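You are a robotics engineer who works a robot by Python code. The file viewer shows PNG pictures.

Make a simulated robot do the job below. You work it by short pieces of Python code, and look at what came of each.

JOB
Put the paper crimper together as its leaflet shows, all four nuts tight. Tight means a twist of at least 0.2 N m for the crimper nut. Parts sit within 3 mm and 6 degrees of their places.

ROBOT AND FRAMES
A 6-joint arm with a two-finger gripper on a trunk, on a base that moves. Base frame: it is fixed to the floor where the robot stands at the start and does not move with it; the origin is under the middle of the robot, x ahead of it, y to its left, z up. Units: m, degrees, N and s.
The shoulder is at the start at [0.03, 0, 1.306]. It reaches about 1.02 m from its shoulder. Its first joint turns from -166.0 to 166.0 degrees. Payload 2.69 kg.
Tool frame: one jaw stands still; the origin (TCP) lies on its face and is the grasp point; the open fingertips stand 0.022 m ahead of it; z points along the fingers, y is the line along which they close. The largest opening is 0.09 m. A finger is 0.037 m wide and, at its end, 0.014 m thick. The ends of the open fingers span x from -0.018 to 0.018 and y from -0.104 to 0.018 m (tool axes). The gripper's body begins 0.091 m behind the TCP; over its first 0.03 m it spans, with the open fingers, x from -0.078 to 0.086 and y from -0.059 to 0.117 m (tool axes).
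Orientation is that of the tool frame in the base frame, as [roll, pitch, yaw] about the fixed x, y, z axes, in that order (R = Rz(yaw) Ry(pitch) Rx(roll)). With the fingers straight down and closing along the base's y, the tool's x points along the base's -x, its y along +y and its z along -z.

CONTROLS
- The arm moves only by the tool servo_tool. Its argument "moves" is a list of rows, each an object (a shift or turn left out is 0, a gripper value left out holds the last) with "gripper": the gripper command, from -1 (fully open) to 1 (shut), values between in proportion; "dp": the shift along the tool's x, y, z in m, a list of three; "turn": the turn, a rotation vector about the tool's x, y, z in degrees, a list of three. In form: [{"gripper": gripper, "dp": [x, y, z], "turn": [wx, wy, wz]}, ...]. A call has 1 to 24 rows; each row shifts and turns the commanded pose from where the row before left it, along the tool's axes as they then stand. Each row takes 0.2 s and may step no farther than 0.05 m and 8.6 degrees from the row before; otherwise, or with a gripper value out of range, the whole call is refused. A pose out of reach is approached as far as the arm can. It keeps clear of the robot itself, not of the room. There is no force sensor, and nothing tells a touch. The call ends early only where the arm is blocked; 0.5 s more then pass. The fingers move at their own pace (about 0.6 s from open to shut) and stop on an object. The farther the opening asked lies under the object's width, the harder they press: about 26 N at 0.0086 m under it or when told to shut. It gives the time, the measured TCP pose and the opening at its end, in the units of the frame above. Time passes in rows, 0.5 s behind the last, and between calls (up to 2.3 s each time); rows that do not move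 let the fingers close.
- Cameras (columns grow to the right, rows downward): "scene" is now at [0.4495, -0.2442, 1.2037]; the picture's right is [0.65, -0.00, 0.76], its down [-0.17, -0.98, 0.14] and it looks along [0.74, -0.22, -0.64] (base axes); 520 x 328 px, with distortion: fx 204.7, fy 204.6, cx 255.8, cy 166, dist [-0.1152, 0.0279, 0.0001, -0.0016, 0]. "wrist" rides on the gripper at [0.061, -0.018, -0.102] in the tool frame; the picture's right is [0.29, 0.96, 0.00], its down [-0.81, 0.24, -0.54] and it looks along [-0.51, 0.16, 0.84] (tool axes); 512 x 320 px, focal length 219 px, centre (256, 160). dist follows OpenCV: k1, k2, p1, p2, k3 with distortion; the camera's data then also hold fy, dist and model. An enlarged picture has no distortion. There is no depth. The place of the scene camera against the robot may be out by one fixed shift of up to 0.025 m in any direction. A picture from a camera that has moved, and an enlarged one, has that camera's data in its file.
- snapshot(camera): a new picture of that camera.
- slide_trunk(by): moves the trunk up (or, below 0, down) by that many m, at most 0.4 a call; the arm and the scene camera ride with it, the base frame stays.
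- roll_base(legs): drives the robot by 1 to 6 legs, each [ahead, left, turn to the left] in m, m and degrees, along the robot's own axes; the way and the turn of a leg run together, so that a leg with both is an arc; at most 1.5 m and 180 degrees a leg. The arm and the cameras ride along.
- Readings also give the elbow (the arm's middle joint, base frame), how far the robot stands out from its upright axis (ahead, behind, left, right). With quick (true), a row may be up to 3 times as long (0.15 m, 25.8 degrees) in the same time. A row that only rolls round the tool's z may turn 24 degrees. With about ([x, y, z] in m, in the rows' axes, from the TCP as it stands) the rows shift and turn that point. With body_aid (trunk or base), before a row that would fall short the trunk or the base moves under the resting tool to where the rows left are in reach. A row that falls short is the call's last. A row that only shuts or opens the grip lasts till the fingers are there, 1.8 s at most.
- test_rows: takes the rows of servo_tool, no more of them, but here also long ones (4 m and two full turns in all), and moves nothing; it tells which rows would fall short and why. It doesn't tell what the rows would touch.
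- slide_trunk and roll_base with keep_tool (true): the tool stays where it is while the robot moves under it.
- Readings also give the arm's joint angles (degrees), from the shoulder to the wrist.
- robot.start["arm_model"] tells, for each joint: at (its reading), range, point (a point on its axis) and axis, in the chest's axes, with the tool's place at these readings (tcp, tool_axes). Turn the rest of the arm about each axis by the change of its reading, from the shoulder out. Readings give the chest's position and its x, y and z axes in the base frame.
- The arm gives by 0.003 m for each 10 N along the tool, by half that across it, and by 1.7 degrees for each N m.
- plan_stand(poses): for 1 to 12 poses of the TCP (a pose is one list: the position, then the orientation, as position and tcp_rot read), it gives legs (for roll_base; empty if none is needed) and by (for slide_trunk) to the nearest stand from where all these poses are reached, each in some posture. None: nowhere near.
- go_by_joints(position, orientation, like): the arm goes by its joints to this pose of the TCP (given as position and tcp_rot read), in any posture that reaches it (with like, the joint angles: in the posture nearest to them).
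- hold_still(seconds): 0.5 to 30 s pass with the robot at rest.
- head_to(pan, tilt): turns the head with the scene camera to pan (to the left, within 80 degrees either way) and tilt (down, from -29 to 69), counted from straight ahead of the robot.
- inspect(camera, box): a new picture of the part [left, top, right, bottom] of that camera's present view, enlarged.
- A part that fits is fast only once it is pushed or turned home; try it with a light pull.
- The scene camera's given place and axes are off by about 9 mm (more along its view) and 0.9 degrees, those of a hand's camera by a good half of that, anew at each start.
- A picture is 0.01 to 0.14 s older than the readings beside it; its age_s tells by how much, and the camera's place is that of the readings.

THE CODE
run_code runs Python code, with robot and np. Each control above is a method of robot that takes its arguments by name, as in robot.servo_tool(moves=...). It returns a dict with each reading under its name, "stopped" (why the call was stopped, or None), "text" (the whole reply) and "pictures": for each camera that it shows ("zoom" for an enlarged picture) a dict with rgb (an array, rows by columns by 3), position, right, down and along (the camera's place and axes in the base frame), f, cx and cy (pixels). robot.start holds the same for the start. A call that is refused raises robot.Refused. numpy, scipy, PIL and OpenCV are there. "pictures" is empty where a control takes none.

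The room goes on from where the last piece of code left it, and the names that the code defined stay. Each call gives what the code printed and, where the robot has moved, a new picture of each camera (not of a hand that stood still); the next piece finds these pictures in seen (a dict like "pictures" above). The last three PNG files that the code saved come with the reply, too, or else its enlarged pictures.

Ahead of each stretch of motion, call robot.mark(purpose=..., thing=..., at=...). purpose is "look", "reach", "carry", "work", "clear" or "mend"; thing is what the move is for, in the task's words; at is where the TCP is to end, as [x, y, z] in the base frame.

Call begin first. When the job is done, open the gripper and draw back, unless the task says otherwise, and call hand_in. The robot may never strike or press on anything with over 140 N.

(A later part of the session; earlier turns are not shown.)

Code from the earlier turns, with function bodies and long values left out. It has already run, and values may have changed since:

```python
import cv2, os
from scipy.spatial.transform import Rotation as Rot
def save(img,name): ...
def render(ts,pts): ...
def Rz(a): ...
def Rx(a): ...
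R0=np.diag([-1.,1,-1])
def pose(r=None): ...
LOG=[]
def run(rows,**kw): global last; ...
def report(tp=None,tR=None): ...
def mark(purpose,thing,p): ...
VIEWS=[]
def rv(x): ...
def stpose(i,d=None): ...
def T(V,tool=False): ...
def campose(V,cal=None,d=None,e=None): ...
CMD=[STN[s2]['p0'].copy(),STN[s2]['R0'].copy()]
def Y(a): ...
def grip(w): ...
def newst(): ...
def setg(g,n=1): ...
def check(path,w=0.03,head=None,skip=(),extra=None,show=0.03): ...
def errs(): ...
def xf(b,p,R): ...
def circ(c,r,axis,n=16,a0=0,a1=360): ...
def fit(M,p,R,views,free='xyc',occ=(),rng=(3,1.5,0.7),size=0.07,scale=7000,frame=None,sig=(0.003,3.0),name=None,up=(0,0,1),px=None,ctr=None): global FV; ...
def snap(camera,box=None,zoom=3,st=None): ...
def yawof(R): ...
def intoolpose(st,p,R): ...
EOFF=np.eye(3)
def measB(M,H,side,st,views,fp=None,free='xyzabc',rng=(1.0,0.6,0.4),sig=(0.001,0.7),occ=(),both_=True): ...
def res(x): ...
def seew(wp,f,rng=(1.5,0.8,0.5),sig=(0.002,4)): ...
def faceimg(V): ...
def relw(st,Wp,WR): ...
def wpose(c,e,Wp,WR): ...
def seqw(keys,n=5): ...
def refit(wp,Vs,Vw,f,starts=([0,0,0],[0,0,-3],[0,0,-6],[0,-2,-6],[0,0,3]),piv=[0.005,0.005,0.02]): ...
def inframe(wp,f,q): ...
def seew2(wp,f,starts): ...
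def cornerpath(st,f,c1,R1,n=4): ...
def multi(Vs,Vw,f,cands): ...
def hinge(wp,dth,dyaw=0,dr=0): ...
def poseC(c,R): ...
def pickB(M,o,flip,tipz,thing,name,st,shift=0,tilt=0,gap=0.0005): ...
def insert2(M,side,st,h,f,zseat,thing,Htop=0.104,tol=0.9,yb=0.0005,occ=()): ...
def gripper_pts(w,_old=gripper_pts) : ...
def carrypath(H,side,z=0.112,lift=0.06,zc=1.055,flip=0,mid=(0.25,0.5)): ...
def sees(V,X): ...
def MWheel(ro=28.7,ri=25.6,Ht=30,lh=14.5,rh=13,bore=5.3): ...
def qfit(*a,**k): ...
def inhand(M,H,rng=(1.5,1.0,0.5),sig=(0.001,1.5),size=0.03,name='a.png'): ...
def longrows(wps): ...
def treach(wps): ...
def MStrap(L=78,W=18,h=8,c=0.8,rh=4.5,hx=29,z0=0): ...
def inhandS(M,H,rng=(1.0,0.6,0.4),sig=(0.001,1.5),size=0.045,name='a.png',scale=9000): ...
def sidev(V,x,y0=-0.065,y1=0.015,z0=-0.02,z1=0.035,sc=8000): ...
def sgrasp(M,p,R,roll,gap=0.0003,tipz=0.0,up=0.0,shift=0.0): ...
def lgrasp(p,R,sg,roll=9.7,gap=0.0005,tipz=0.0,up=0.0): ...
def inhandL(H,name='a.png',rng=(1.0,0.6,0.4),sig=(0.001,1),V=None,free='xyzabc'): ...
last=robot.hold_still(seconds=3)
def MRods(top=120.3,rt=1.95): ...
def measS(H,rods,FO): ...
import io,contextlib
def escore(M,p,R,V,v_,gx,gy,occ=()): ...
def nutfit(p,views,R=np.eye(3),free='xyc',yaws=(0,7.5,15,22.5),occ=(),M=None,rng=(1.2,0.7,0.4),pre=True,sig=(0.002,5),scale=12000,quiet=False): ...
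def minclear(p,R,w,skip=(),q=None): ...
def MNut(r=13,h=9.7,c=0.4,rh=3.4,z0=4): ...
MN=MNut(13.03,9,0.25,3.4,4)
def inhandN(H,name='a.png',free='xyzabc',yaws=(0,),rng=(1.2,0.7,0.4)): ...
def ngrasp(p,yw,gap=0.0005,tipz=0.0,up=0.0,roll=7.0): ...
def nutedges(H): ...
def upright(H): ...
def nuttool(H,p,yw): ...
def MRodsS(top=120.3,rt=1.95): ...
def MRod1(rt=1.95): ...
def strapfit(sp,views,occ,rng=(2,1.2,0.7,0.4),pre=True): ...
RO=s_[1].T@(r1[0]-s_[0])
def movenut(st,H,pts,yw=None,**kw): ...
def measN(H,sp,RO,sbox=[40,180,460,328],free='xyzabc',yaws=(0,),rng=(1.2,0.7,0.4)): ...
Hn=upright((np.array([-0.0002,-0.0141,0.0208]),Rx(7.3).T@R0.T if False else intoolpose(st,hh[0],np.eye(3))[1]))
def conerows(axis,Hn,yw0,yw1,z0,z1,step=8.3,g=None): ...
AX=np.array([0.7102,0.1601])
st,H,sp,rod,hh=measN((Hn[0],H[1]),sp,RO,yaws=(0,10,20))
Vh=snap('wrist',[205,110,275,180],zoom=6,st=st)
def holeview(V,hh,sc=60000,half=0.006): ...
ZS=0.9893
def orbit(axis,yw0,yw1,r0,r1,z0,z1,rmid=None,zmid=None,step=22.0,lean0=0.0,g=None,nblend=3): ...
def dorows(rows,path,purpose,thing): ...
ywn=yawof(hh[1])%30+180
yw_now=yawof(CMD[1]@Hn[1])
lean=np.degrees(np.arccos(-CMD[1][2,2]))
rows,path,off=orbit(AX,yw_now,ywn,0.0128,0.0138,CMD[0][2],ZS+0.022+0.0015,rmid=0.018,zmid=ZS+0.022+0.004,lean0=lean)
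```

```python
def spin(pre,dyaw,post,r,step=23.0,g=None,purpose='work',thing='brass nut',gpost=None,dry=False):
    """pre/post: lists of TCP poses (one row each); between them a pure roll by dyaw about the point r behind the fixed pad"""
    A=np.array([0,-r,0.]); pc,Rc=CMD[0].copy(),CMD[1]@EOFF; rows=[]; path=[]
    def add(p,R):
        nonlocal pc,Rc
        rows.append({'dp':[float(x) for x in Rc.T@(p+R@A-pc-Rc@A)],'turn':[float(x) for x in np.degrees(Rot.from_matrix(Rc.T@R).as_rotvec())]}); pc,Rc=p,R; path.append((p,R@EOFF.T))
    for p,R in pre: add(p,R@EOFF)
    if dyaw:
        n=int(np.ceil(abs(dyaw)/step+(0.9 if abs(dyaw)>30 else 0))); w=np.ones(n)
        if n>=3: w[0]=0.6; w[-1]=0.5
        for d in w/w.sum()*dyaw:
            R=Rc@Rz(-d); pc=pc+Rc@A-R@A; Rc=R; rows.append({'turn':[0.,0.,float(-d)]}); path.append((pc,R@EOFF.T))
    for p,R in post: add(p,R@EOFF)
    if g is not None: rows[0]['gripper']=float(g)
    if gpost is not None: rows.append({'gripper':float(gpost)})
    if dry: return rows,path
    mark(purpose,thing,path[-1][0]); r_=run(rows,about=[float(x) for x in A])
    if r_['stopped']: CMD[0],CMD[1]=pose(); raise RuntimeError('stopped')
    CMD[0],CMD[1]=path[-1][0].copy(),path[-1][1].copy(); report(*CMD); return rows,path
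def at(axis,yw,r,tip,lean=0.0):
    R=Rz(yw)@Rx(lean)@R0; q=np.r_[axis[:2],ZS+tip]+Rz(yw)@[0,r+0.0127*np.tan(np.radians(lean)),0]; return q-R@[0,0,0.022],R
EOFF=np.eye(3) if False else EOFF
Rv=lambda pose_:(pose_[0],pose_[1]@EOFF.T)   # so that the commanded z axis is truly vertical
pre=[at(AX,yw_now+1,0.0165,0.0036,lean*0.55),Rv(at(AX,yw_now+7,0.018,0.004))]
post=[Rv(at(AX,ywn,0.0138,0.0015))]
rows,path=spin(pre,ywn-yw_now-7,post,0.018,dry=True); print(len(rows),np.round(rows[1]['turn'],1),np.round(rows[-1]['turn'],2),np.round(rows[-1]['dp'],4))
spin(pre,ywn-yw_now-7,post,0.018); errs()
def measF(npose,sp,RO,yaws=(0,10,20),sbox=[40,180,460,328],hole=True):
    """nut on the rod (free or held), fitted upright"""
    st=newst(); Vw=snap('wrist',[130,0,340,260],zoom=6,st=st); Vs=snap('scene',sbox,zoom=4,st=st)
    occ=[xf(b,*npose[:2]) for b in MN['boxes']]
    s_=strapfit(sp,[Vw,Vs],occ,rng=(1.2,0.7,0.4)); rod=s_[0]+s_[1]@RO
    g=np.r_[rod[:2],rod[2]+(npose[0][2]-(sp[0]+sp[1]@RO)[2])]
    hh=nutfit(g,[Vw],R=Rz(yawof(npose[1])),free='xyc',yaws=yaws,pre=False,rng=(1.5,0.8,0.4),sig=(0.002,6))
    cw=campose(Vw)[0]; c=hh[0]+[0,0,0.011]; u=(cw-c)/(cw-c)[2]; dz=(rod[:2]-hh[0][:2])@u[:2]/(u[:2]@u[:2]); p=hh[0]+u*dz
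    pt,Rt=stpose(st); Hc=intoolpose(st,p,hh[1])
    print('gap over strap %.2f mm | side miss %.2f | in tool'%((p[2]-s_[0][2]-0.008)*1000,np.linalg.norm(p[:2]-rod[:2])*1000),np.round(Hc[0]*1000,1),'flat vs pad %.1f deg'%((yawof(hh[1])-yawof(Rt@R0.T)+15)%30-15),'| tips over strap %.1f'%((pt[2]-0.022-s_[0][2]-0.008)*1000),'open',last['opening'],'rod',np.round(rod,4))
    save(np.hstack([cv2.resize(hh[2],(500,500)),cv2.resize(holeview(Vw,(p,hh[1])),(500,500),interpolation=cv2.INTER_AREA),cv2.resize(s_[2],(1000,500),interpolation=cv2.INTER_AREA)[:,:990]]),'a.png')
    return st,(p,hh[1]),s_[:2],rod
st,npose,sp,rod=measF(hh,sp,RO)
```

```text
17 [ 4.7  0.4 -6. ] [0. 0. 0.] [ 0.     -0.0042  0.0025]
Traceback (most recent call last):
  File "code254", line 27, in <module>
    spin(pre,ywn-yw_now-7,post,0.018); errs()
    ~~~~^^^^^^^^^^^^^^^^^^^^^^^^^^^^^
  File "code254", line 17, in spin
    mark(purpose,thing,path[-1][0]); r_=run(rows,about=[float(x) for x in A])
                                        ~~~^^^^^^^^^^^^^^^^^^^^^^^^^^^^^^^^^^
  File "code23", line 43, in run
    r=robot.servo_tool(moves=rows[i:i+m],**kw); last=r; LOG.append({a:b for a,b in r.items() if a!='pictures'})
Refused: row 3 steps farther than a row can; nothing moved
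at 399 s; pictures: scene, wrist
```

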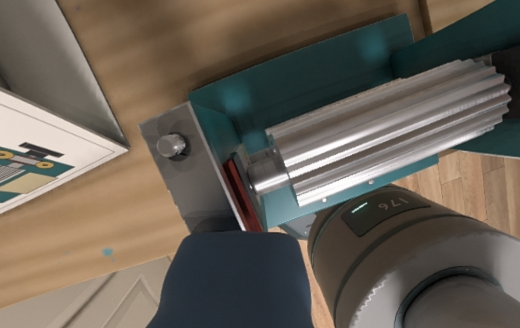

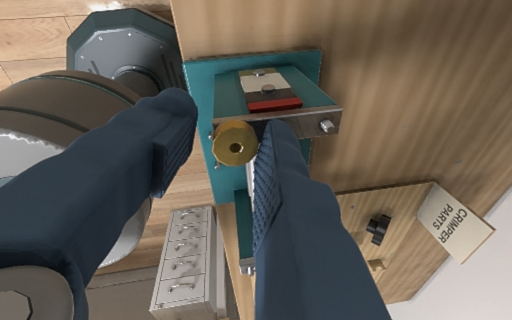

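```python
def arc(axis,a,b,mid=None,step=8.3,nblend=4,g=None):
    """a,b = (yaw,r,tip,lean); mid = (r,tip) kept in between"""
    n=int(np.ceil(abs(b[0]-a[0])/step+1.0)); w=np.ones(n)
    if n>=3: w[0]=0.55; w[-1]=0.45
    u=np.cumsum(w)/w.sum(); pc,Rc=CMD[0],CMD[1]@EOFF; rows=[]; path=[]; off=CMD[0]-at(axis,*a)[0]; a=np.array(a,float); b=np.array(b,float)
    for k,s in enumerate(u):
        q=a+(b-a)*s
        if mid is not None: m=min(1,(k+1)/1.5,(n-1-k)/2.0); q[1:3]+=(np.array(mid)-q[1:3])*m
        p,R=at(axis,*q); p=p+off*max(0,1-(k+1)/min(nblend,n)); path.append((p,R)); R=R@EOFF
        rows.append({'dp':[float(x) for x in Rc.T@(p-pc)],'turn':[float(x) for x in np.degrees(Rot.from_matrix(Rc.T@R).as_rotvec())]}); pc,Rc=p,R
    if g is not None: rows[0]['gripper']=float(g)
    return rows,path
def measF(npose,sp,RO,yaws=(0,10,20),sbox=[40,180,460,328]):
    """nut on the rod (free or held), fitted upright"""
    st=newst(); Vw=snap('wrist',[130,0,340,260],zoom=6,st=st); Vs=snap('scene',sbox,zoom=4,st=st)
    occ=[xf(b,*npose[:2]) for b in MN['boxes']]
    s_=strapfit(sp,[Vw,Vs],occ,rng=(1.2,0.7,0.4)); rod=s_[0]+s_[1]@RO
    g=np.r_[rod[:2],rod[2]+(npose[0][2]-(sp[0]+sp[1]@RO)[2])]
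    hh=nutfit(g,[Vw],R=Rz(yawof(npose[1])),free='xyc',yaws=yaws,pre=False,rng=(1.5,0.8,0.4),sig=(0.002,6))
    cw=campose(Vw)[0]; c=hh[0]+[0,0,0.011]; u=(cw-c)/(cw-c)[2]; dz=(rod[:2]-hh[0][:2])@u[:2]/(u[:2]@u[:2]); p=hh[0]+u*dz
    pt,Rt=stpose(st); Hc=intoolpose(st,p,hh[1]); tipz=(pt+Rt@[0,0,0.022])[2]
    print('gap over strap %.2f mm | side miss %.2f |'%((p[2]-s_[0][2]-0.008)*1000,np.linalg.norm(p[:2]-rod[:2])*1000),nutedges(Hc),'flat vs pad %.1f deg'%((yawof(hh[1])-yawof(Rt@R0.T)+15)%30-15),'| tip over strap %.1f'%((tipz-s_[0][2]-0.008)*1000),'open',last['opening'],'rod',np.round(rod,4))
    save(np.hstack([cv2.resize(hh[2],(500,500)),cv2.resize(holeview(Vw,(p,hh[1])),(500,500),interpolation=cv2.INTER_AREA),cv2.resize(s_[2],(1000,500),interpolation=cv2.INTER_AREA)[:,:990]]),'a.png')
    return st,(p,hh[1]),s_[:2],rod
LEAN=5.0
rows,path=arc(AX,(yw_now,0.0128,0.003,lean),(ywn,0.0138,0.002,LEAN),mid=(0.0175,0.005)); print(len(rows),max(np.linalg.norm(r['turn']) for r in rows))
check(path,0.037,show=0.008)
dorows(rows,path,'work','brass nut'); errs()
st,npose,sp,rod=measF(hh,sp,RO)
```

```text
38 8.276100846207813
J range [ -33.   -3.  120.   -8.   52. -160.] [-29.  -0. 124.   8.  66. 145.]
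[(('mov', 'sL:0'), -1, 19), (('mov', 'sL:1'), 0, 19), (('fix', 'sL:0'), 3, 37), (('fix', 'sL:1'), 3, 37), (('mov', 'rL:1'), 6, 17), (('mov', 'rL:5'), 6, 18), (('mov', 'rL:3'), 7, 23), (('mov', 'rL:0'), 7, 17), (('mov', 'rL:4'), 7, 18), (('mov', 'rL:2'), 8, 23)]
p [0.7155 0.1482 1.0156] open 0.0368 J [-32.4, -0.7, 0.0, 120.7, -5.5, 61.9, -159.7] err mm [1.7 0.6 2.4] rot [-0.21  0.36  0.3 ]
settled err mm [ 1.2 -0.9  1.2] rot [-0.17  0.22  0.16]
fit strap p [0.7384 0.1603 0.9812] d mm [-0.2  -0.02 -0.03] deg [0.   0.   0.07] n [221, 132] inl 1.00
nut [0.7099 0.1603 0.9909] yaw 17.4 tilt [0. 0.] scores [(0.85, 17), (0.84, 22), (0.8, 7)]
gap over strap 2.24 mm | side miss 0.05 | near top [-0.8 -2.8  9.8] far top [ -0.8 -27.9   7.6] flat vs pad 1.1 deg | tip over strap 3.3 open 0.0368 rod [0.7102 0.1604 0.9961]
at 408 s; pictures: scene, wrist, a.png
```

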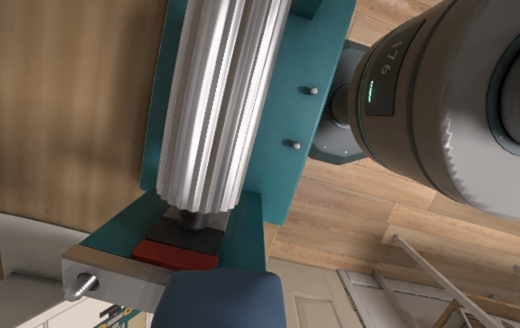

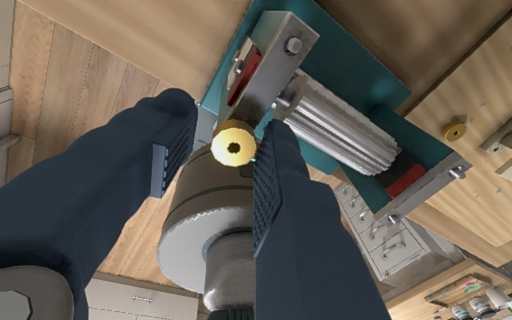

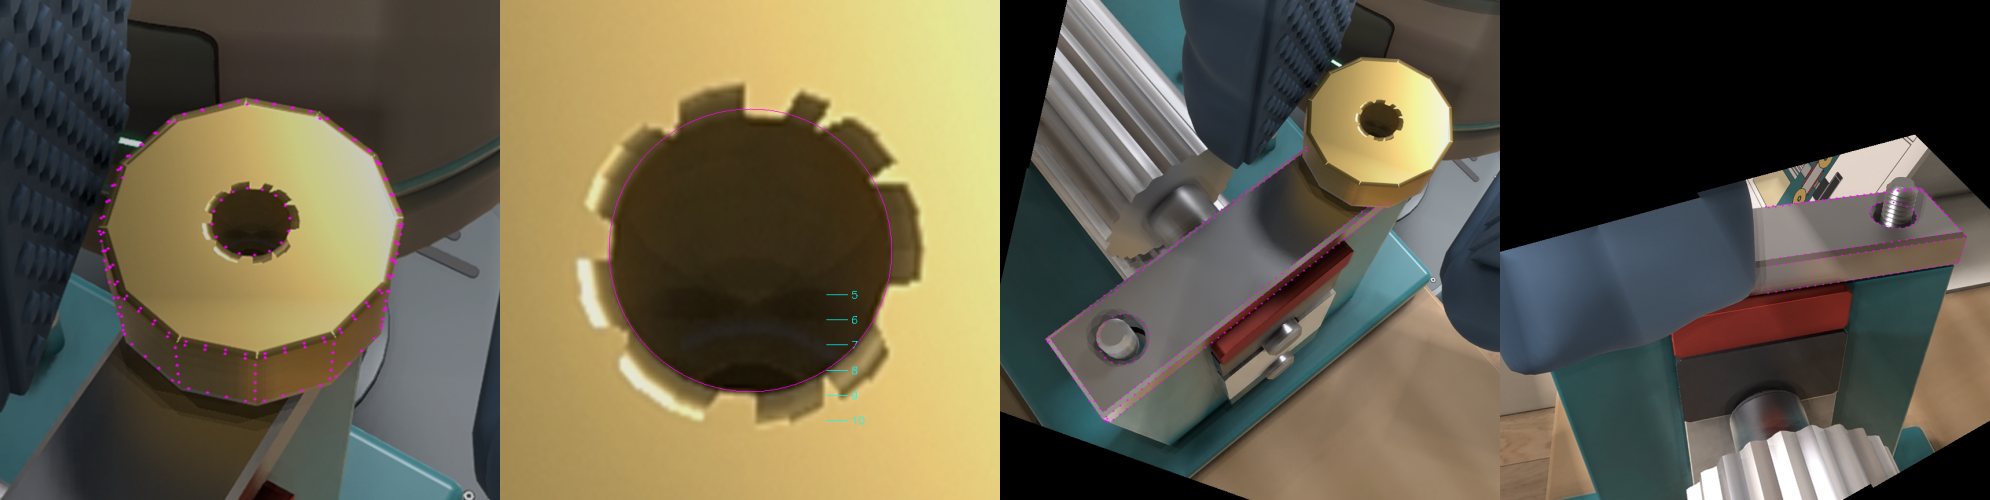

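```python
def stroke(st,npose,axis,yw0,dyaw,feed,w,lean=5.0,dz=0.0,step=8.3):
    """close the last gap to the pad, grip, and turn clockwise by dyaw"""
    pt,Rt=stpose(st); Hc=intoolpose(st,*npose); ax=Hc[1][:,2]; u=np.array([0,1.,0]); u-=ax*(u@ax); u/=np.linalg.norm(u)
    e=Hc[0]+0.013*ax+0.0126*u; gapy=-e[1]-0.0002
    d=Rz(yw0)@[0,-gapy,0]+Rt@[e[0],0,0]*0.5+[0,0,dz]
    p1=pt+d; p1[2]=pt[2]+dz
    r0=[{'dp':[float(x) for x in (CMD[1]@EOFF).T@(p1-CMD[0])]},{'gripper':grip(w)}]; CMD[0]=p1
    tip=(p1+CMD[1]@[0,0,0.022])[2]-ZS
    rows,path=arc(axis,(yw0,0.0127,tip,lean),(yw0-dyaw,0.0127,tip-feed,lean),step=step)
    rows=r0+rows; dorows(rows,path,'work','brass nut'); errs(); return yw0-dyaw,tip-feed
HV=[holeview(VIEWS[-2],npose)]
ywc,tipc=stroke(st,npose,AX,ywn,325,0.0012,0.0195)
print([(l['opening'],l['position'][2]) for l in LOG[-2:]])
np_=(npose[0]-[0,0,0.001],npose[1]@Rz(-325))
st,npose,sp,rod=measF(np_,sp,RO)
```

```text
p [0.7182 0.1531 1.0158] open 0.0230 J [-32.6, -1.4, 0.0, 121.3, -5.3, 59.0, 165.4] err mm [-1.2  0.4  2.6] rot [-0.05  0.42  0.4 ]
settled err mm [-0.7  0.5  1.8] rot [-0.    0.47  0.18]
[(0.023, 1.015), (0.023, 1.0158)]
fit strap p [0.7386 0.1601 0.9809] d mm [ 0.69  0.28 -0.29] deg [ 0.    0.   -0.11] n [170, 104] inl 0.99
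nut [0.71   0.1602 0.9901] yaw 20.9 tilt [0. 0.] scores [(0.69, 21), (0.65, 29), (0.67, 12)]
gap over strap 1.58 mm | side miss 0.38 | near top [ 0.3  0.3 11.6] far top [  0.3 -24.8   9.5] flat vs pad -0.5 deg | tip over strap 4.2 open 0.023 rod [0.7104 0.1603 0.9958]
at 417 s; pictures: scene, wrist, a.png
```

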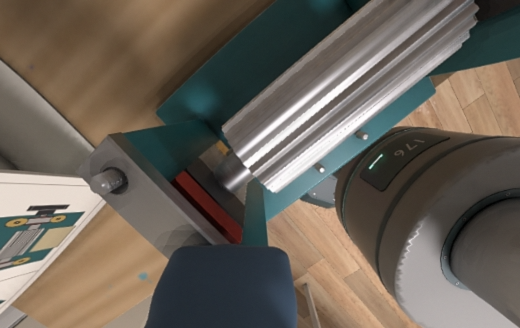

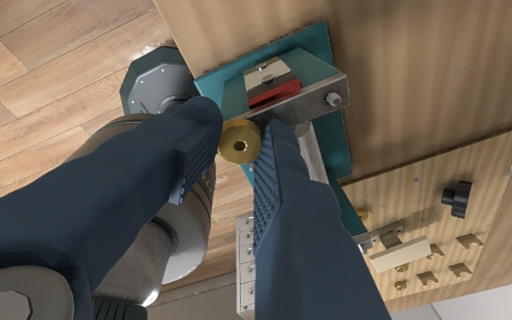

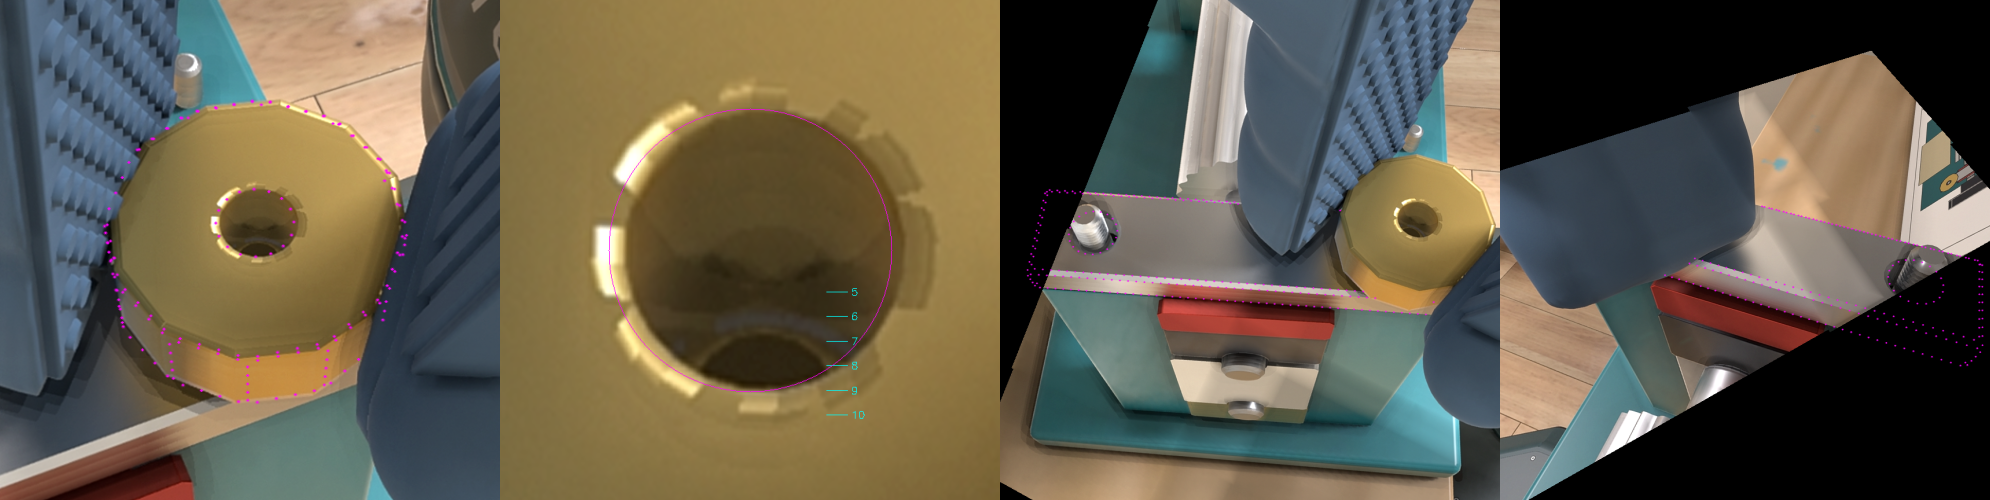

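```python
def regrip(axis,ywc,tipc,lean0,yw1,lean1=7.0,tip1=0.0012,wopen=0.036):
    rows,path=arc(axis,(ywc,0.0127,tipc,lean0),(yw1,0.0136,tip1,lean1),mid=(0.017,0.005))
    rows=[{'gripper':grip(wopen)}]+rows; dorows(rows,path,'work','brass nut'); errs()
def holecentre(V,npose):
    M=dict(edges=circ((0,0,12.8),3.3,2,24),boxes=[],ctr=[0,0,0.013])
    with contextlib.redirect_stdout(io.StringIO()): o=fit(M,npose[0],npose[1],[V],'xy',scale=30000,size=0.008,rng=(0.5,0.3,0.2))
    return o[0]
HV.append(holeview(VIEWS[-2],npose))
regrip(AX,ywc,tipc,5.0,201)
st,npose,sp,rod=measF(npose,sp,RO)
```

```text
p [0.716  0.1481 1.0139] open 0.0363 J [-33.7, -0.6, 0.0, 120.8, -7.8, 61.7, -162.2] err mm [ 1.3 -0.3  1.6] rot [-0.07  0.19  0.4 ]
settled err mm [ 1.2 -1.2  0.7] rot [-0.03  0.06  0.17]
fit strap p [0.7384 0.1601 0.981 ] d mm [-0.22  0.05  0.1 ] deg [0.   0.   0.01] n [221, 131] inl 0.99
nut [0.7103 0.1604 0.9906] yaw 14.8 tilt [0. 0.] scores [(0.83, 16), (0.76, 2), (0.83, 15)]
gap over strap 1.35 mm | side miss 0.04 | near top [-0.6 -2.8  9.4] far top [ -0.6 -27.8   6.3] flat vs pad -6.3 deg | tip over strap 2.2 open 0.0363 rod [0.7102 0.1603 0.9959]
at 427 s; pictures: scene, wrist, a.png
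```

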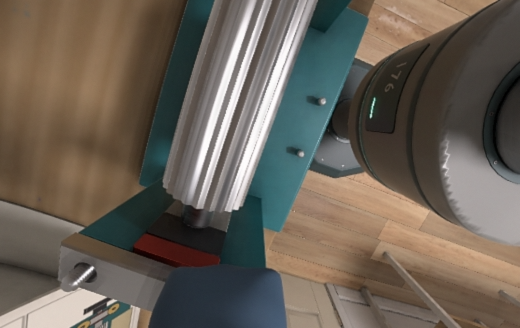

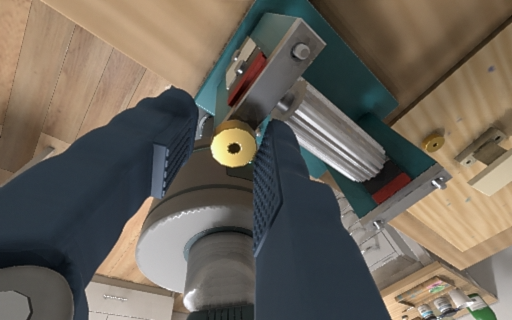

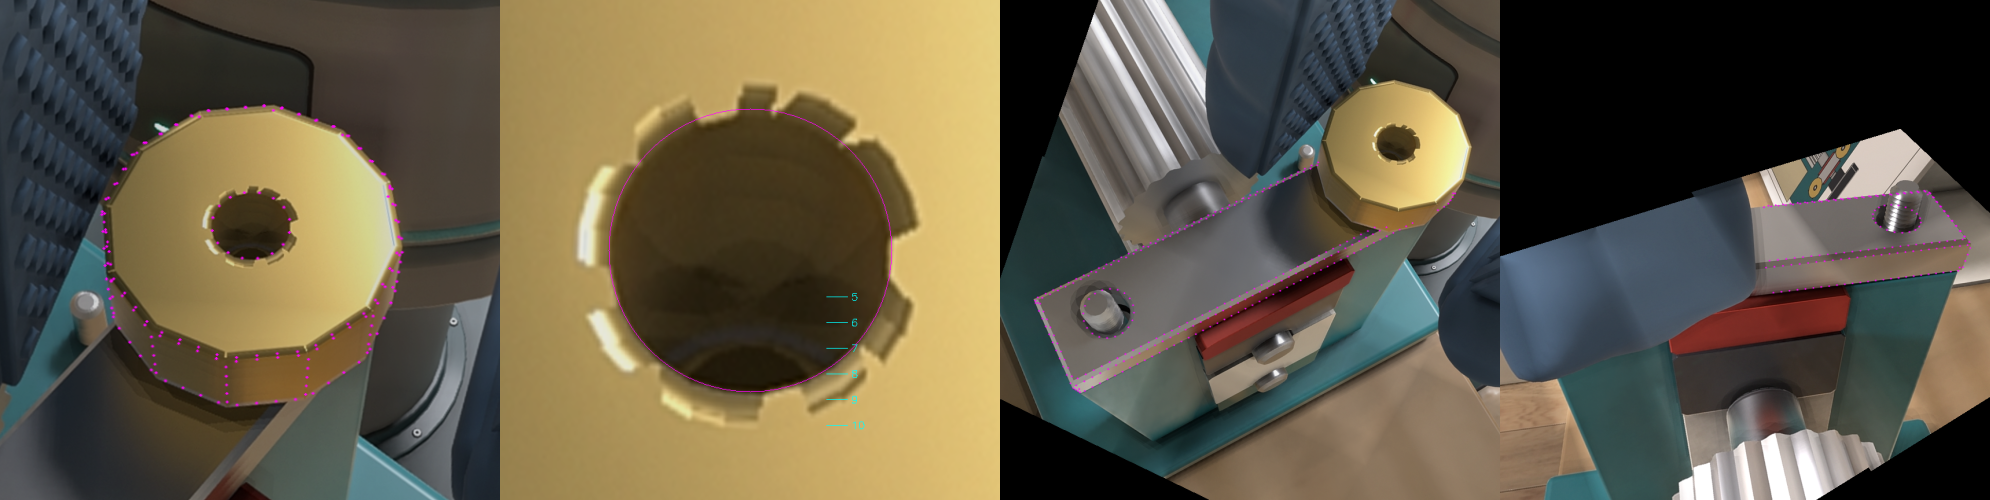

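```python
HV.append(holeview(VIEWS[-2],npose))
ywc,tipc=stroke(st,npose,AX,201,332,0.0012,0.0200,lean=7.0,dz=-0.0005)
print([(l['opening'],l['position'][2]) for l in LOG[-2:]])
np_=(npose[0]-[0,0,0.0009],npose[1]@Rz(-332))
st,npose,sp,rod=measF(np_,sp,RO)
```

```text
p [0.7182 0.1532 1.0131] open 0.0237 J [-33.9, -1.7, 0.0, 122.0, -8.0, 58.3, 170.5] err mm [-0.7  0.7  1.8] rot [-0.22  0.06  0.1 ]
settled err mm [-0.7  0.7  1.6] rot [ 0.05  0.31 -0.23]
[(0.0231, 1.0137), (0.0237, 1.0131)]
fit strap p [0.7379 0.1602 0.9803] d mm [ 0.06  0.07 -0.72] deg [ 0.    0.   -0.23] n [166, 96] inl 0.97
nut [0.7098 0.1605 0.9887] yaw 25.4 tilt [0. 0.] scores [(0.69, 15), (0.75, 25), (0.74, 29)]
gap over strap 0.37 mm | side miss 0.04 | near top [-0.   0.2 11.4] far top [ -0.  -24.9   8.4] flat vs pad 6.6 deg | tip over strap 2.8 open 0.0237 rod [0.7098 0.1605 0.9952]
at 437 s; pictures: scene, wrist, a.png
```

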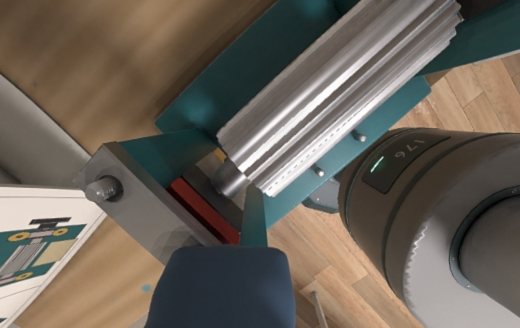

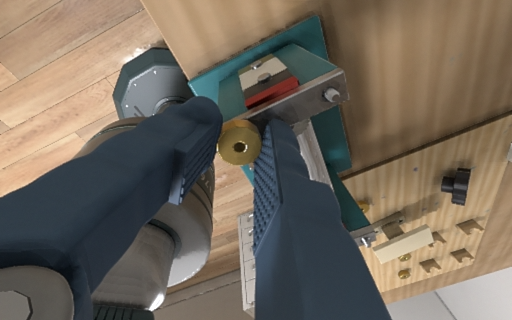

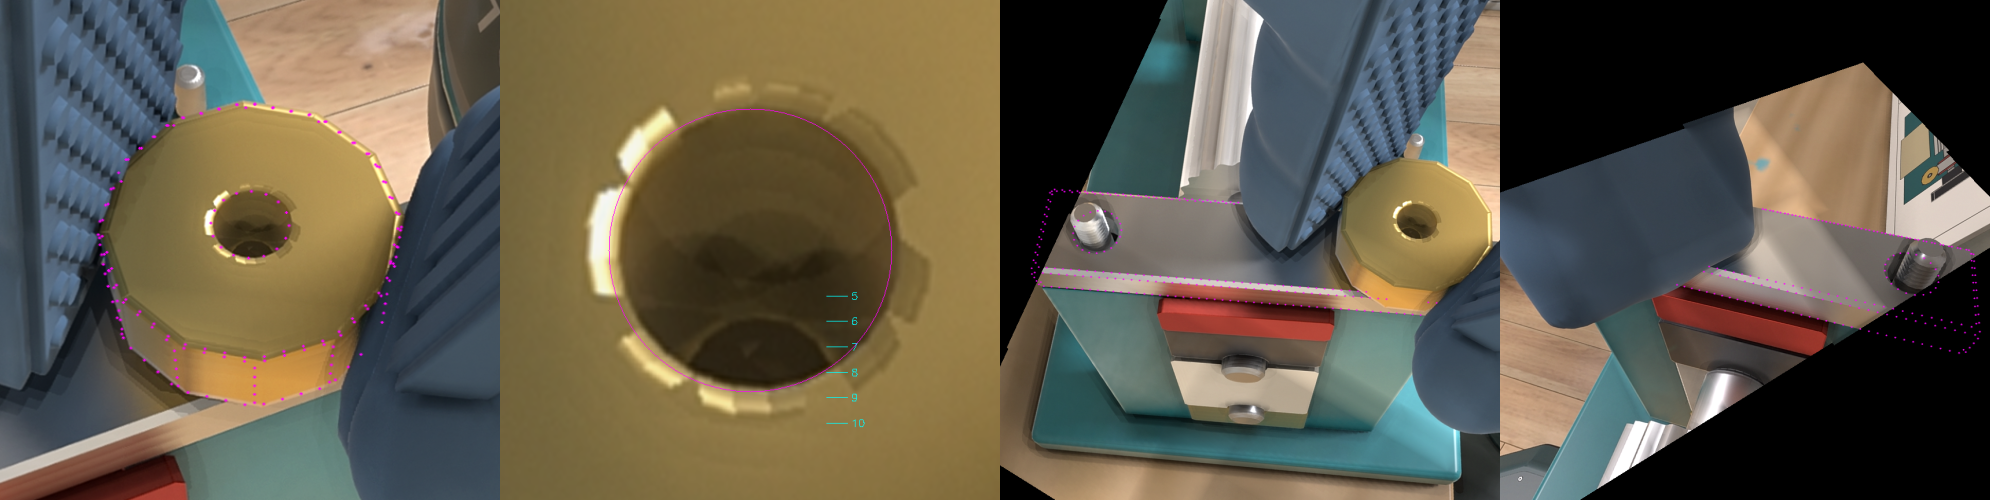

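```python
HV.append(holeview(VIEWS[-2],npose))
yw1=yawof(npose[1])%30+60
regrip(AX,ywc,tipc,7.0,yw1,lean1=8.5,tip1=0.0006)
st,npose,sp,rod=measF(npose,sp,RO); HV.append(holeview(VIEWS[-2],npose))
```

```text
p [0.6989 0.1595 1.0137] open 0.0357 J [-28.9, 1.1, 0.0, 119.0, 5.6, 66.6, -57.5] err mm [ 0.9 -1.5  2. ] rot [ 0.3  -0.02  0.09]
settled err mm [ 0.3 -1.9  2.1] rot [ 0.33 -0.09  0.03]
fit strap p [0.7394 0.1593 0.982 ] d mm [ 0.43 -0.83  1.68] deg [ 0.   0.  -0.5] n [61] inl 0.97
nut [0.7112 0.1595 0.9903] yaw 26.6 tilt [0. 0.] scores [(0.77, 27), (0.73, 2), (0.66, 19)]
gap over strap 0.31 mm | side miss 0.00 | near top [-1.3 -1.7 10.3] far top [ -1.3 -26.7   6.6] flat vs pad 1.2 deg | tip over strap 2.0 open 0.0357 rod [0.7112 0.1595 0.9969]
at 444 s; pictures: scene, wrist, a.png
```

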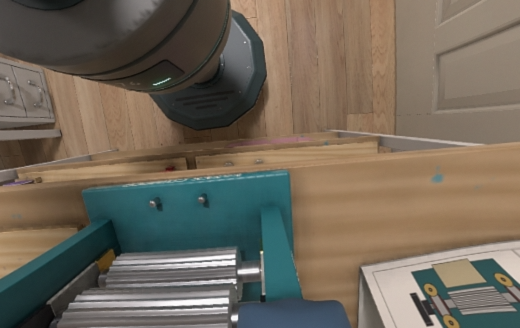

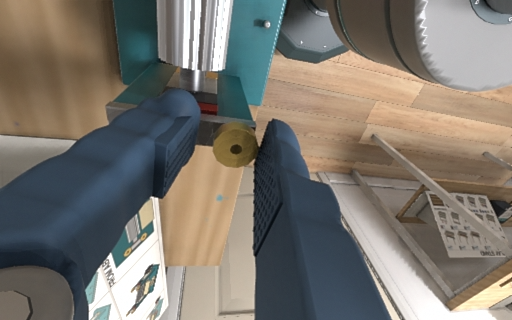

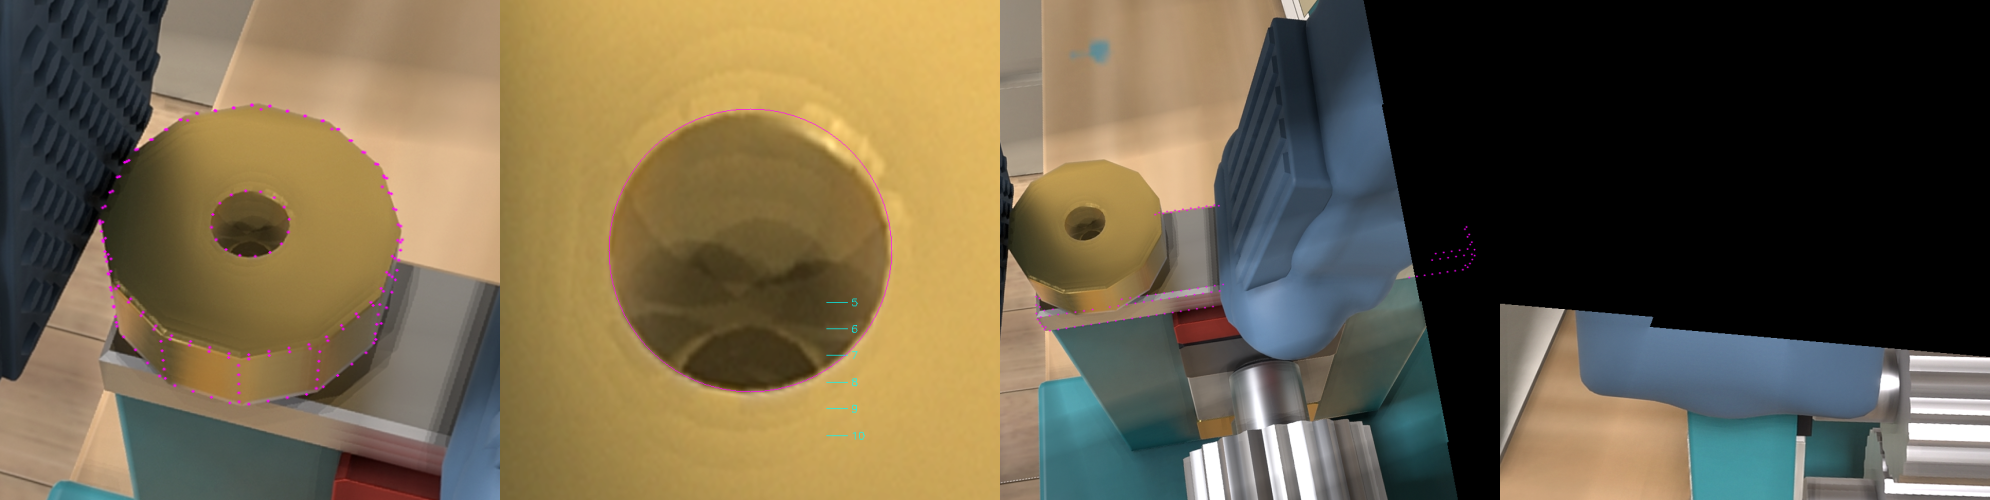

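```python
ywc,tipc=stroke(st,npose,AX,yw1,45,0.0,0.0,lean=8.5,dz=-0.0012,step=7)
np_=(npose[0],npose[1]@Rz(-45))
st,npose,sp,rod=measF(np_,sp,RO); HV.append(holeview(VIEWS[-2],npose))
```

```text
p [0.7028 0.1666 1.0136] open 0.0232 J [-27.5, -0.8, 0.0, 121.2, 9.6, 61.3, -16.3] err mm [-0.1 -2.2  1.1] rot [ 0.21 -0.09  0.19]
settled err mm [ 0.  -2.3  0.8] rot [ 0.06 -0.25  0.19]
fit strap p [0.7389 0.1587 0.9805] d mm [ 0.54  0.81 -1.51] deg [0.   0.   0.22] n [47] inl 0.96
nut [0.7108 0.1593 0.9888] yaw 2.6 tilt [0. 0.] scores [(0.73, 11), (0.7, 22), (0.78, 3)]
gap over strap 0.68 mm | side miss 0.00 | near top [-1.2  0.3 11.4] far top [ -1.2 -24.6   7.7] flat vs pad -8.0 deg | tip over strap 3.1 open 0.0232 rod [0.7107 0.1591 0.9954]
at 447 s; pictures: scene, wrist, a.png
```

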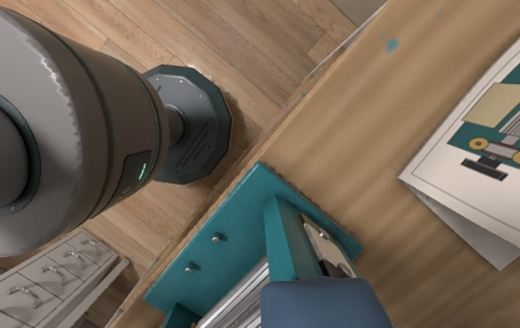

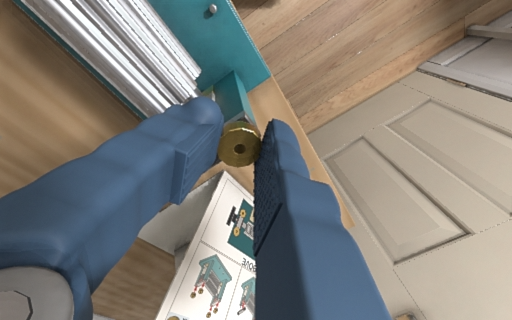

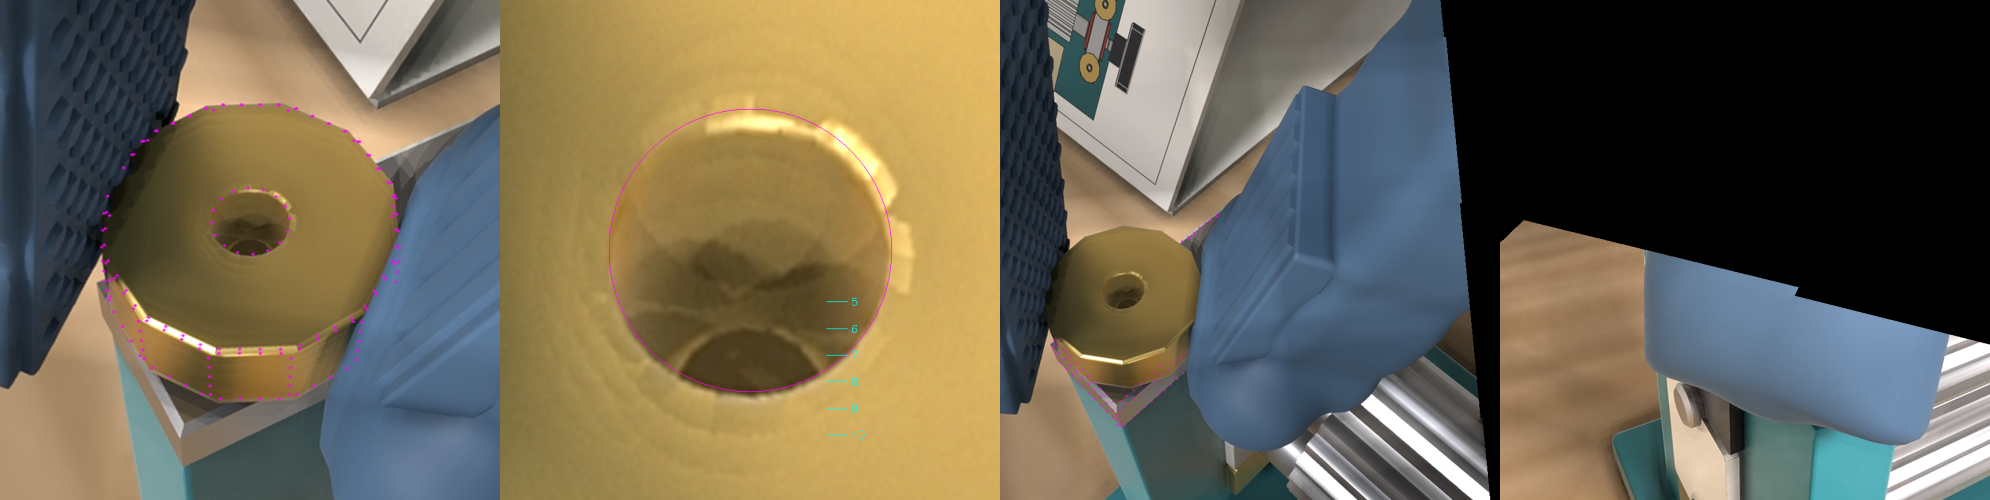

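```python
def unwrap(V,p,r0=0.0029,r1=0.0046,W=1440,Hh=110):
    c=holecentre(V,(p,np.eye(3)))+[0,0,0.013]
    a=np.radians(np.arange(W)*360/W); r=np.linspace(r1,r0,Hh); P=c+np.stack([r[:,None]*np.cos(a),r[:,None]*np.sin(a),0*r[:,None]*a],-1)
    im=np.log(render(T(V),P).astype(np.float32).mean(2)+8); bg=cv2.GaussianBlur(im[:12].mean(0)[None],(0,0),25)
    d=im-bg; d=np.sign(d)*np.minimum(np.abs(d)/0.25,1)**0.6; out=cv2.cvtColor((128+127*d).astype(np.uint8),cv2.COLOR_GRAY2RGB)
    for k in range(0,360,30): cv2.putText(out,str(k),(int(k*W/360)+2,12),0,0.45,(255,0,0),1); cv2.line(out,(int(k*W/360),0),(int(k*W/360),14),(255,0,0),1)
    return out
NV=[V for V in VIEWS if V['cam']=='wrist'][-6:]
gaps=[0.0022,0.0014,0.0013,0.0004,0.0004,0.0003]
def nutcentre(V,gap,axis):
    st_=V['st']; best=None
    o=nutfit(np.r_[axis[:2],ZS+gap-0.0003],[V],free='xyc',yaws=(0,10,20),pre=True,quiet=True); return o
ims=[]
for V,g in zip(NV,gaps):
    o=nutcentre(V,g,AX); print(V['st'],round(yawof(stpose(V['st'])[1]@R0.T),1),round(yawof(o[1])%30,1)); ims.append(unwrap(V,o[0]))
save(np.vstack(ims),'a.png')
```

```text
131 -163.6 18.3
132 -128.6 10.9
133 -158.8 16.1
134 -131.2 29.2
135 85.4 28.0
136 40.6 2.7
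at 447 s; pictures: a.png
```

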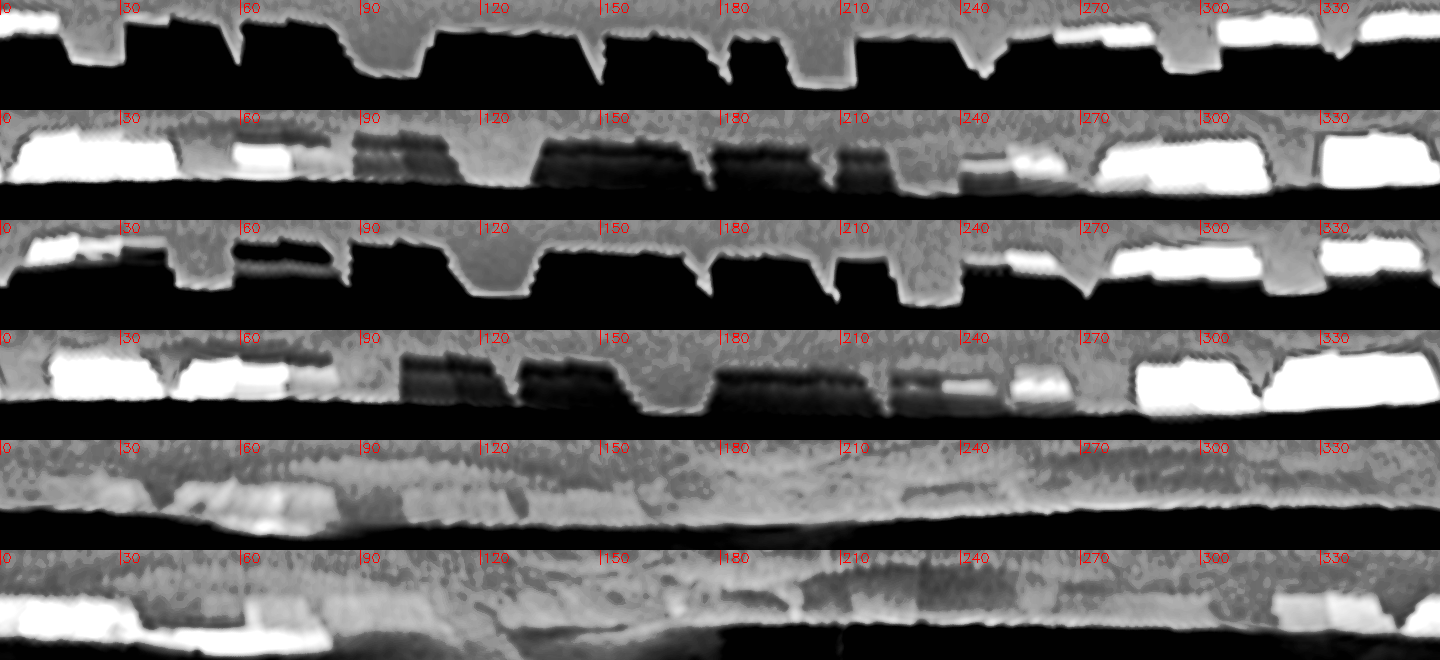

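```python
def teeth(V,p):
    c=holecentre(V,(p,np.eye(3)))+[0,0,0.013]; a=np.radians(np.arange(720)/2)
    def ring(rs):
        r=np.array(rs); P=c+np.stack([r[:,None]*np.cos(a),r[:,None]*np.sin(a),0*r[:,None]*a],-1); return np.log(render(T(V),P).astype(np.float32).mean(2)+8).mean(0)
    from scipy.ndimage import gaussian_filter1d as gf
    d=np.abs(ring(np.linspace(0.0035,0.0037,4))-gf(ring(np.linspace(0.0044,0.0047,4)),10,mode='wrap'))
    d=gf(d,1.5,mode='wrap'); m=gf(d,40,mode='wrap'); return np.clip(d/(m+0.01),0,1.5)-np.clip(d/(m+0.01),0,1.5).mean()
def turnof(t0,t1):
    c=np.array([np.corrcoef(np.roll(t0,k),t1)[0,1] for k in range(720)]); pk=[k for k in range(720) if c[k]>=c[k-1] and c[k]>c[(k+1)%720]]
    pk=sorted(pk,key=lambda k:-c[k])[:3]; return [(k/2,round(c[k],2)) for k in pk]
TT=[teeth(V,nutcentre(V,g,AX)[0]) for V,g in zip(NV,gaps)]; T0=TT[0]
for t in TT: print(turnof(T0,t))
def turnon(axis,yw0,dyaw,tip,lean,step=7.5,g=None):
    rows,path=arc(axis,(yw0,0.0127,tip,lean),(yw0-dyaw,0.0127,tip,lean),step=step,g=g); dorows(rows,path,'work','brass nut'); errs(); return yw0-dyaw
def nutangle(axis,gap=0.0,name='b.png',prev=None):
    st=newst(); V=snap('wrist',[190,95,290,195],zoom=6,st=st); o=nutcentre(V,gap,axis); t=teeth(V,o[0]); u=unwrap(V,o[0])
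    Hc=intoolpose(st,*o[:2])
    print('tool yaw %.1f nut yaw %.1f'%(yawof(stpose(st)[1]@R0.T),yawof(o[1])%30),'marks at',turnof(T0,t),'open',last['opening'],nutedges(Hc))
    UW.append(u); save(np.vstack(UW[-5:]),name); save(o[2],'a.png'); return st,o[:2],t
UW=ims[2:]
ywc=turnon(AX,ywc,90,0.0008,8.5)
st,npose,t=nutangle(AX)
```

```text
[(0.0, np.float64(1.0)), (207.5, np.float64(0.16)), (152.5, np.float64(0.16))]
[(26.5, np.float64(0.66)), (147.5, np.float64(0.23)), (118.0, np.float64(0.21))]
[(27.0, np.float64(0.89)), (209.5, np.float64(0.25)), (234.5, np.float64(0.21))]
[(69.5, np.float64(0.69)), (339.5, np.float64(0.32)), (147.5, np.float64(0.22))]
[(75.5, np.float64(0.26)), (199.0, np.float64(0.25)), (81.5, np.float64(0.25))]
[(104.0, np.float64(0.49)), (322.0, np.float64(0.28)), (213.0, np.float64(0.27))]
p [0.7176 0.1673 1.0136] open 0.0227 J [-30.8, -4.4, 0.0, 125.0, 1.4, 51.0, 81.4] err mm [-1.2 -0.2  1.7] rot [-0.08 -0.06 -0.21]
settled err mm [-1.3 -0.2  2.1] rot [-0.13  0.07 -0.26]
tool yaw -49.9 nut yaw 0.5 marks at [(287.5, np.float64(0.37)), (180.0, np.float64(0.32)), (5.0, np.float64(0.3))] open 0.0227 near top [-1.   0.4 12.2] far top [ -1.  -24.6   8.5]
at 450 s; pictures: scene, wrist, b.png, a.png
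```

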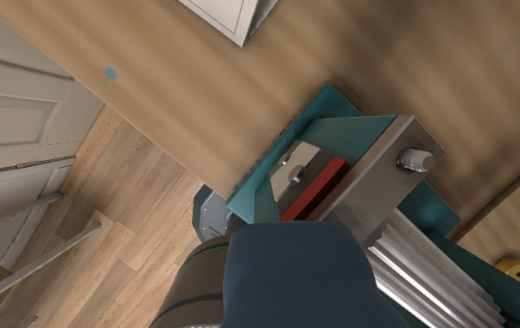

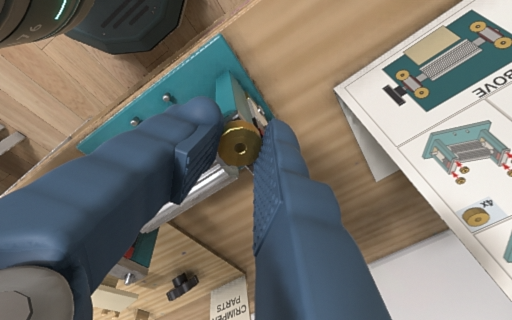

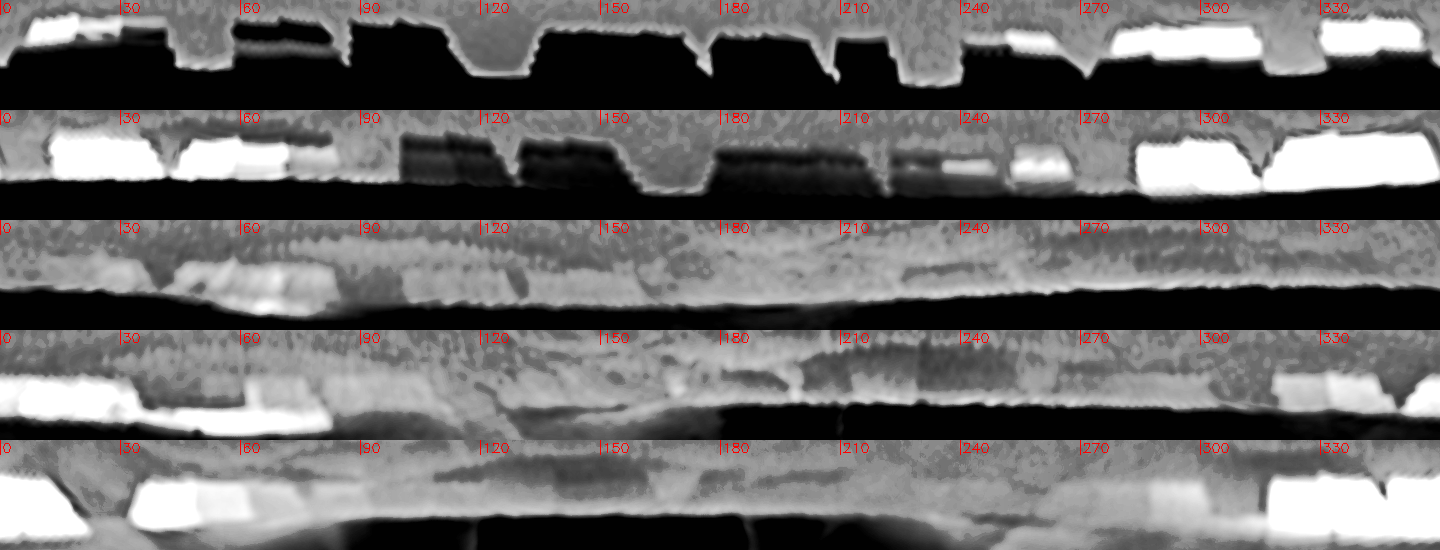

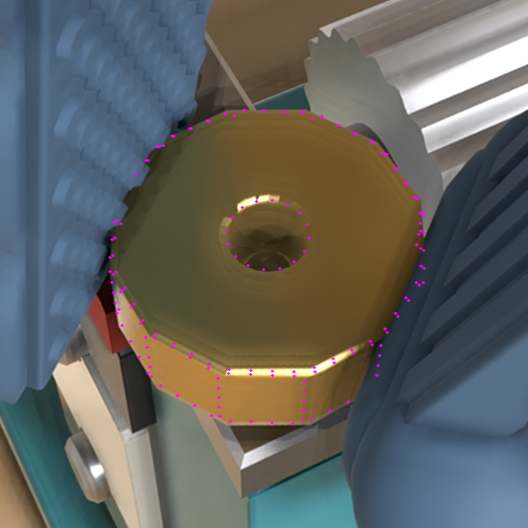

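```python
ywc=turnon(AX,ywc,75,0.0004,8.5)
st,npose,t=nutangle(AX)
st,npose,sp,rod=measF(npose,sp,RO)
```

```text
p [0.7186 0.1551 1.0134] open 0.0227 J [-34.5, -2.3, 0.0, 122.7, -9.2, 56.9, 165.4] err mm [-1.   1.4  1.9] rot [0.11 0.16 0.19]
settled err mm [-0.8  1.   2. ] rot [0.22 0.28 0.09]
tool yaw -124.5 nut yaw 19.5 marks at [(295.5, np.float64(0.53)), (214.5, np.float64(0.33)), (207.5, np.float64(0.23))] open 0.0227 near top [-0.2  0.4 11.6] far top [ -0.2 -24.6   8. ]
fit strap p [0.7381 0.1597 0.9807] d mm [0.25 0.06 0.19] deg [ 0.    0.   -0.11] n [158, 76] inl 0.98
nut [0.7099 0.1606 0.9892] yaw 18.5 tilt [0. 0.] scores [(0.75, 19), (0.69, 28), (0.71, 9)]
gap over strap -0.01 mm | side miss 0.17 | near top [-0.5  0.4 12. ] far top [ -0.5 -24.5   8.4] flat vs pad -7.0 deg | tip over strap 3.0 open 0.0227 rod [0.71   0.1602 0.9956]
at 453 s; pictures: scene, wrist, b.png, a.png
```

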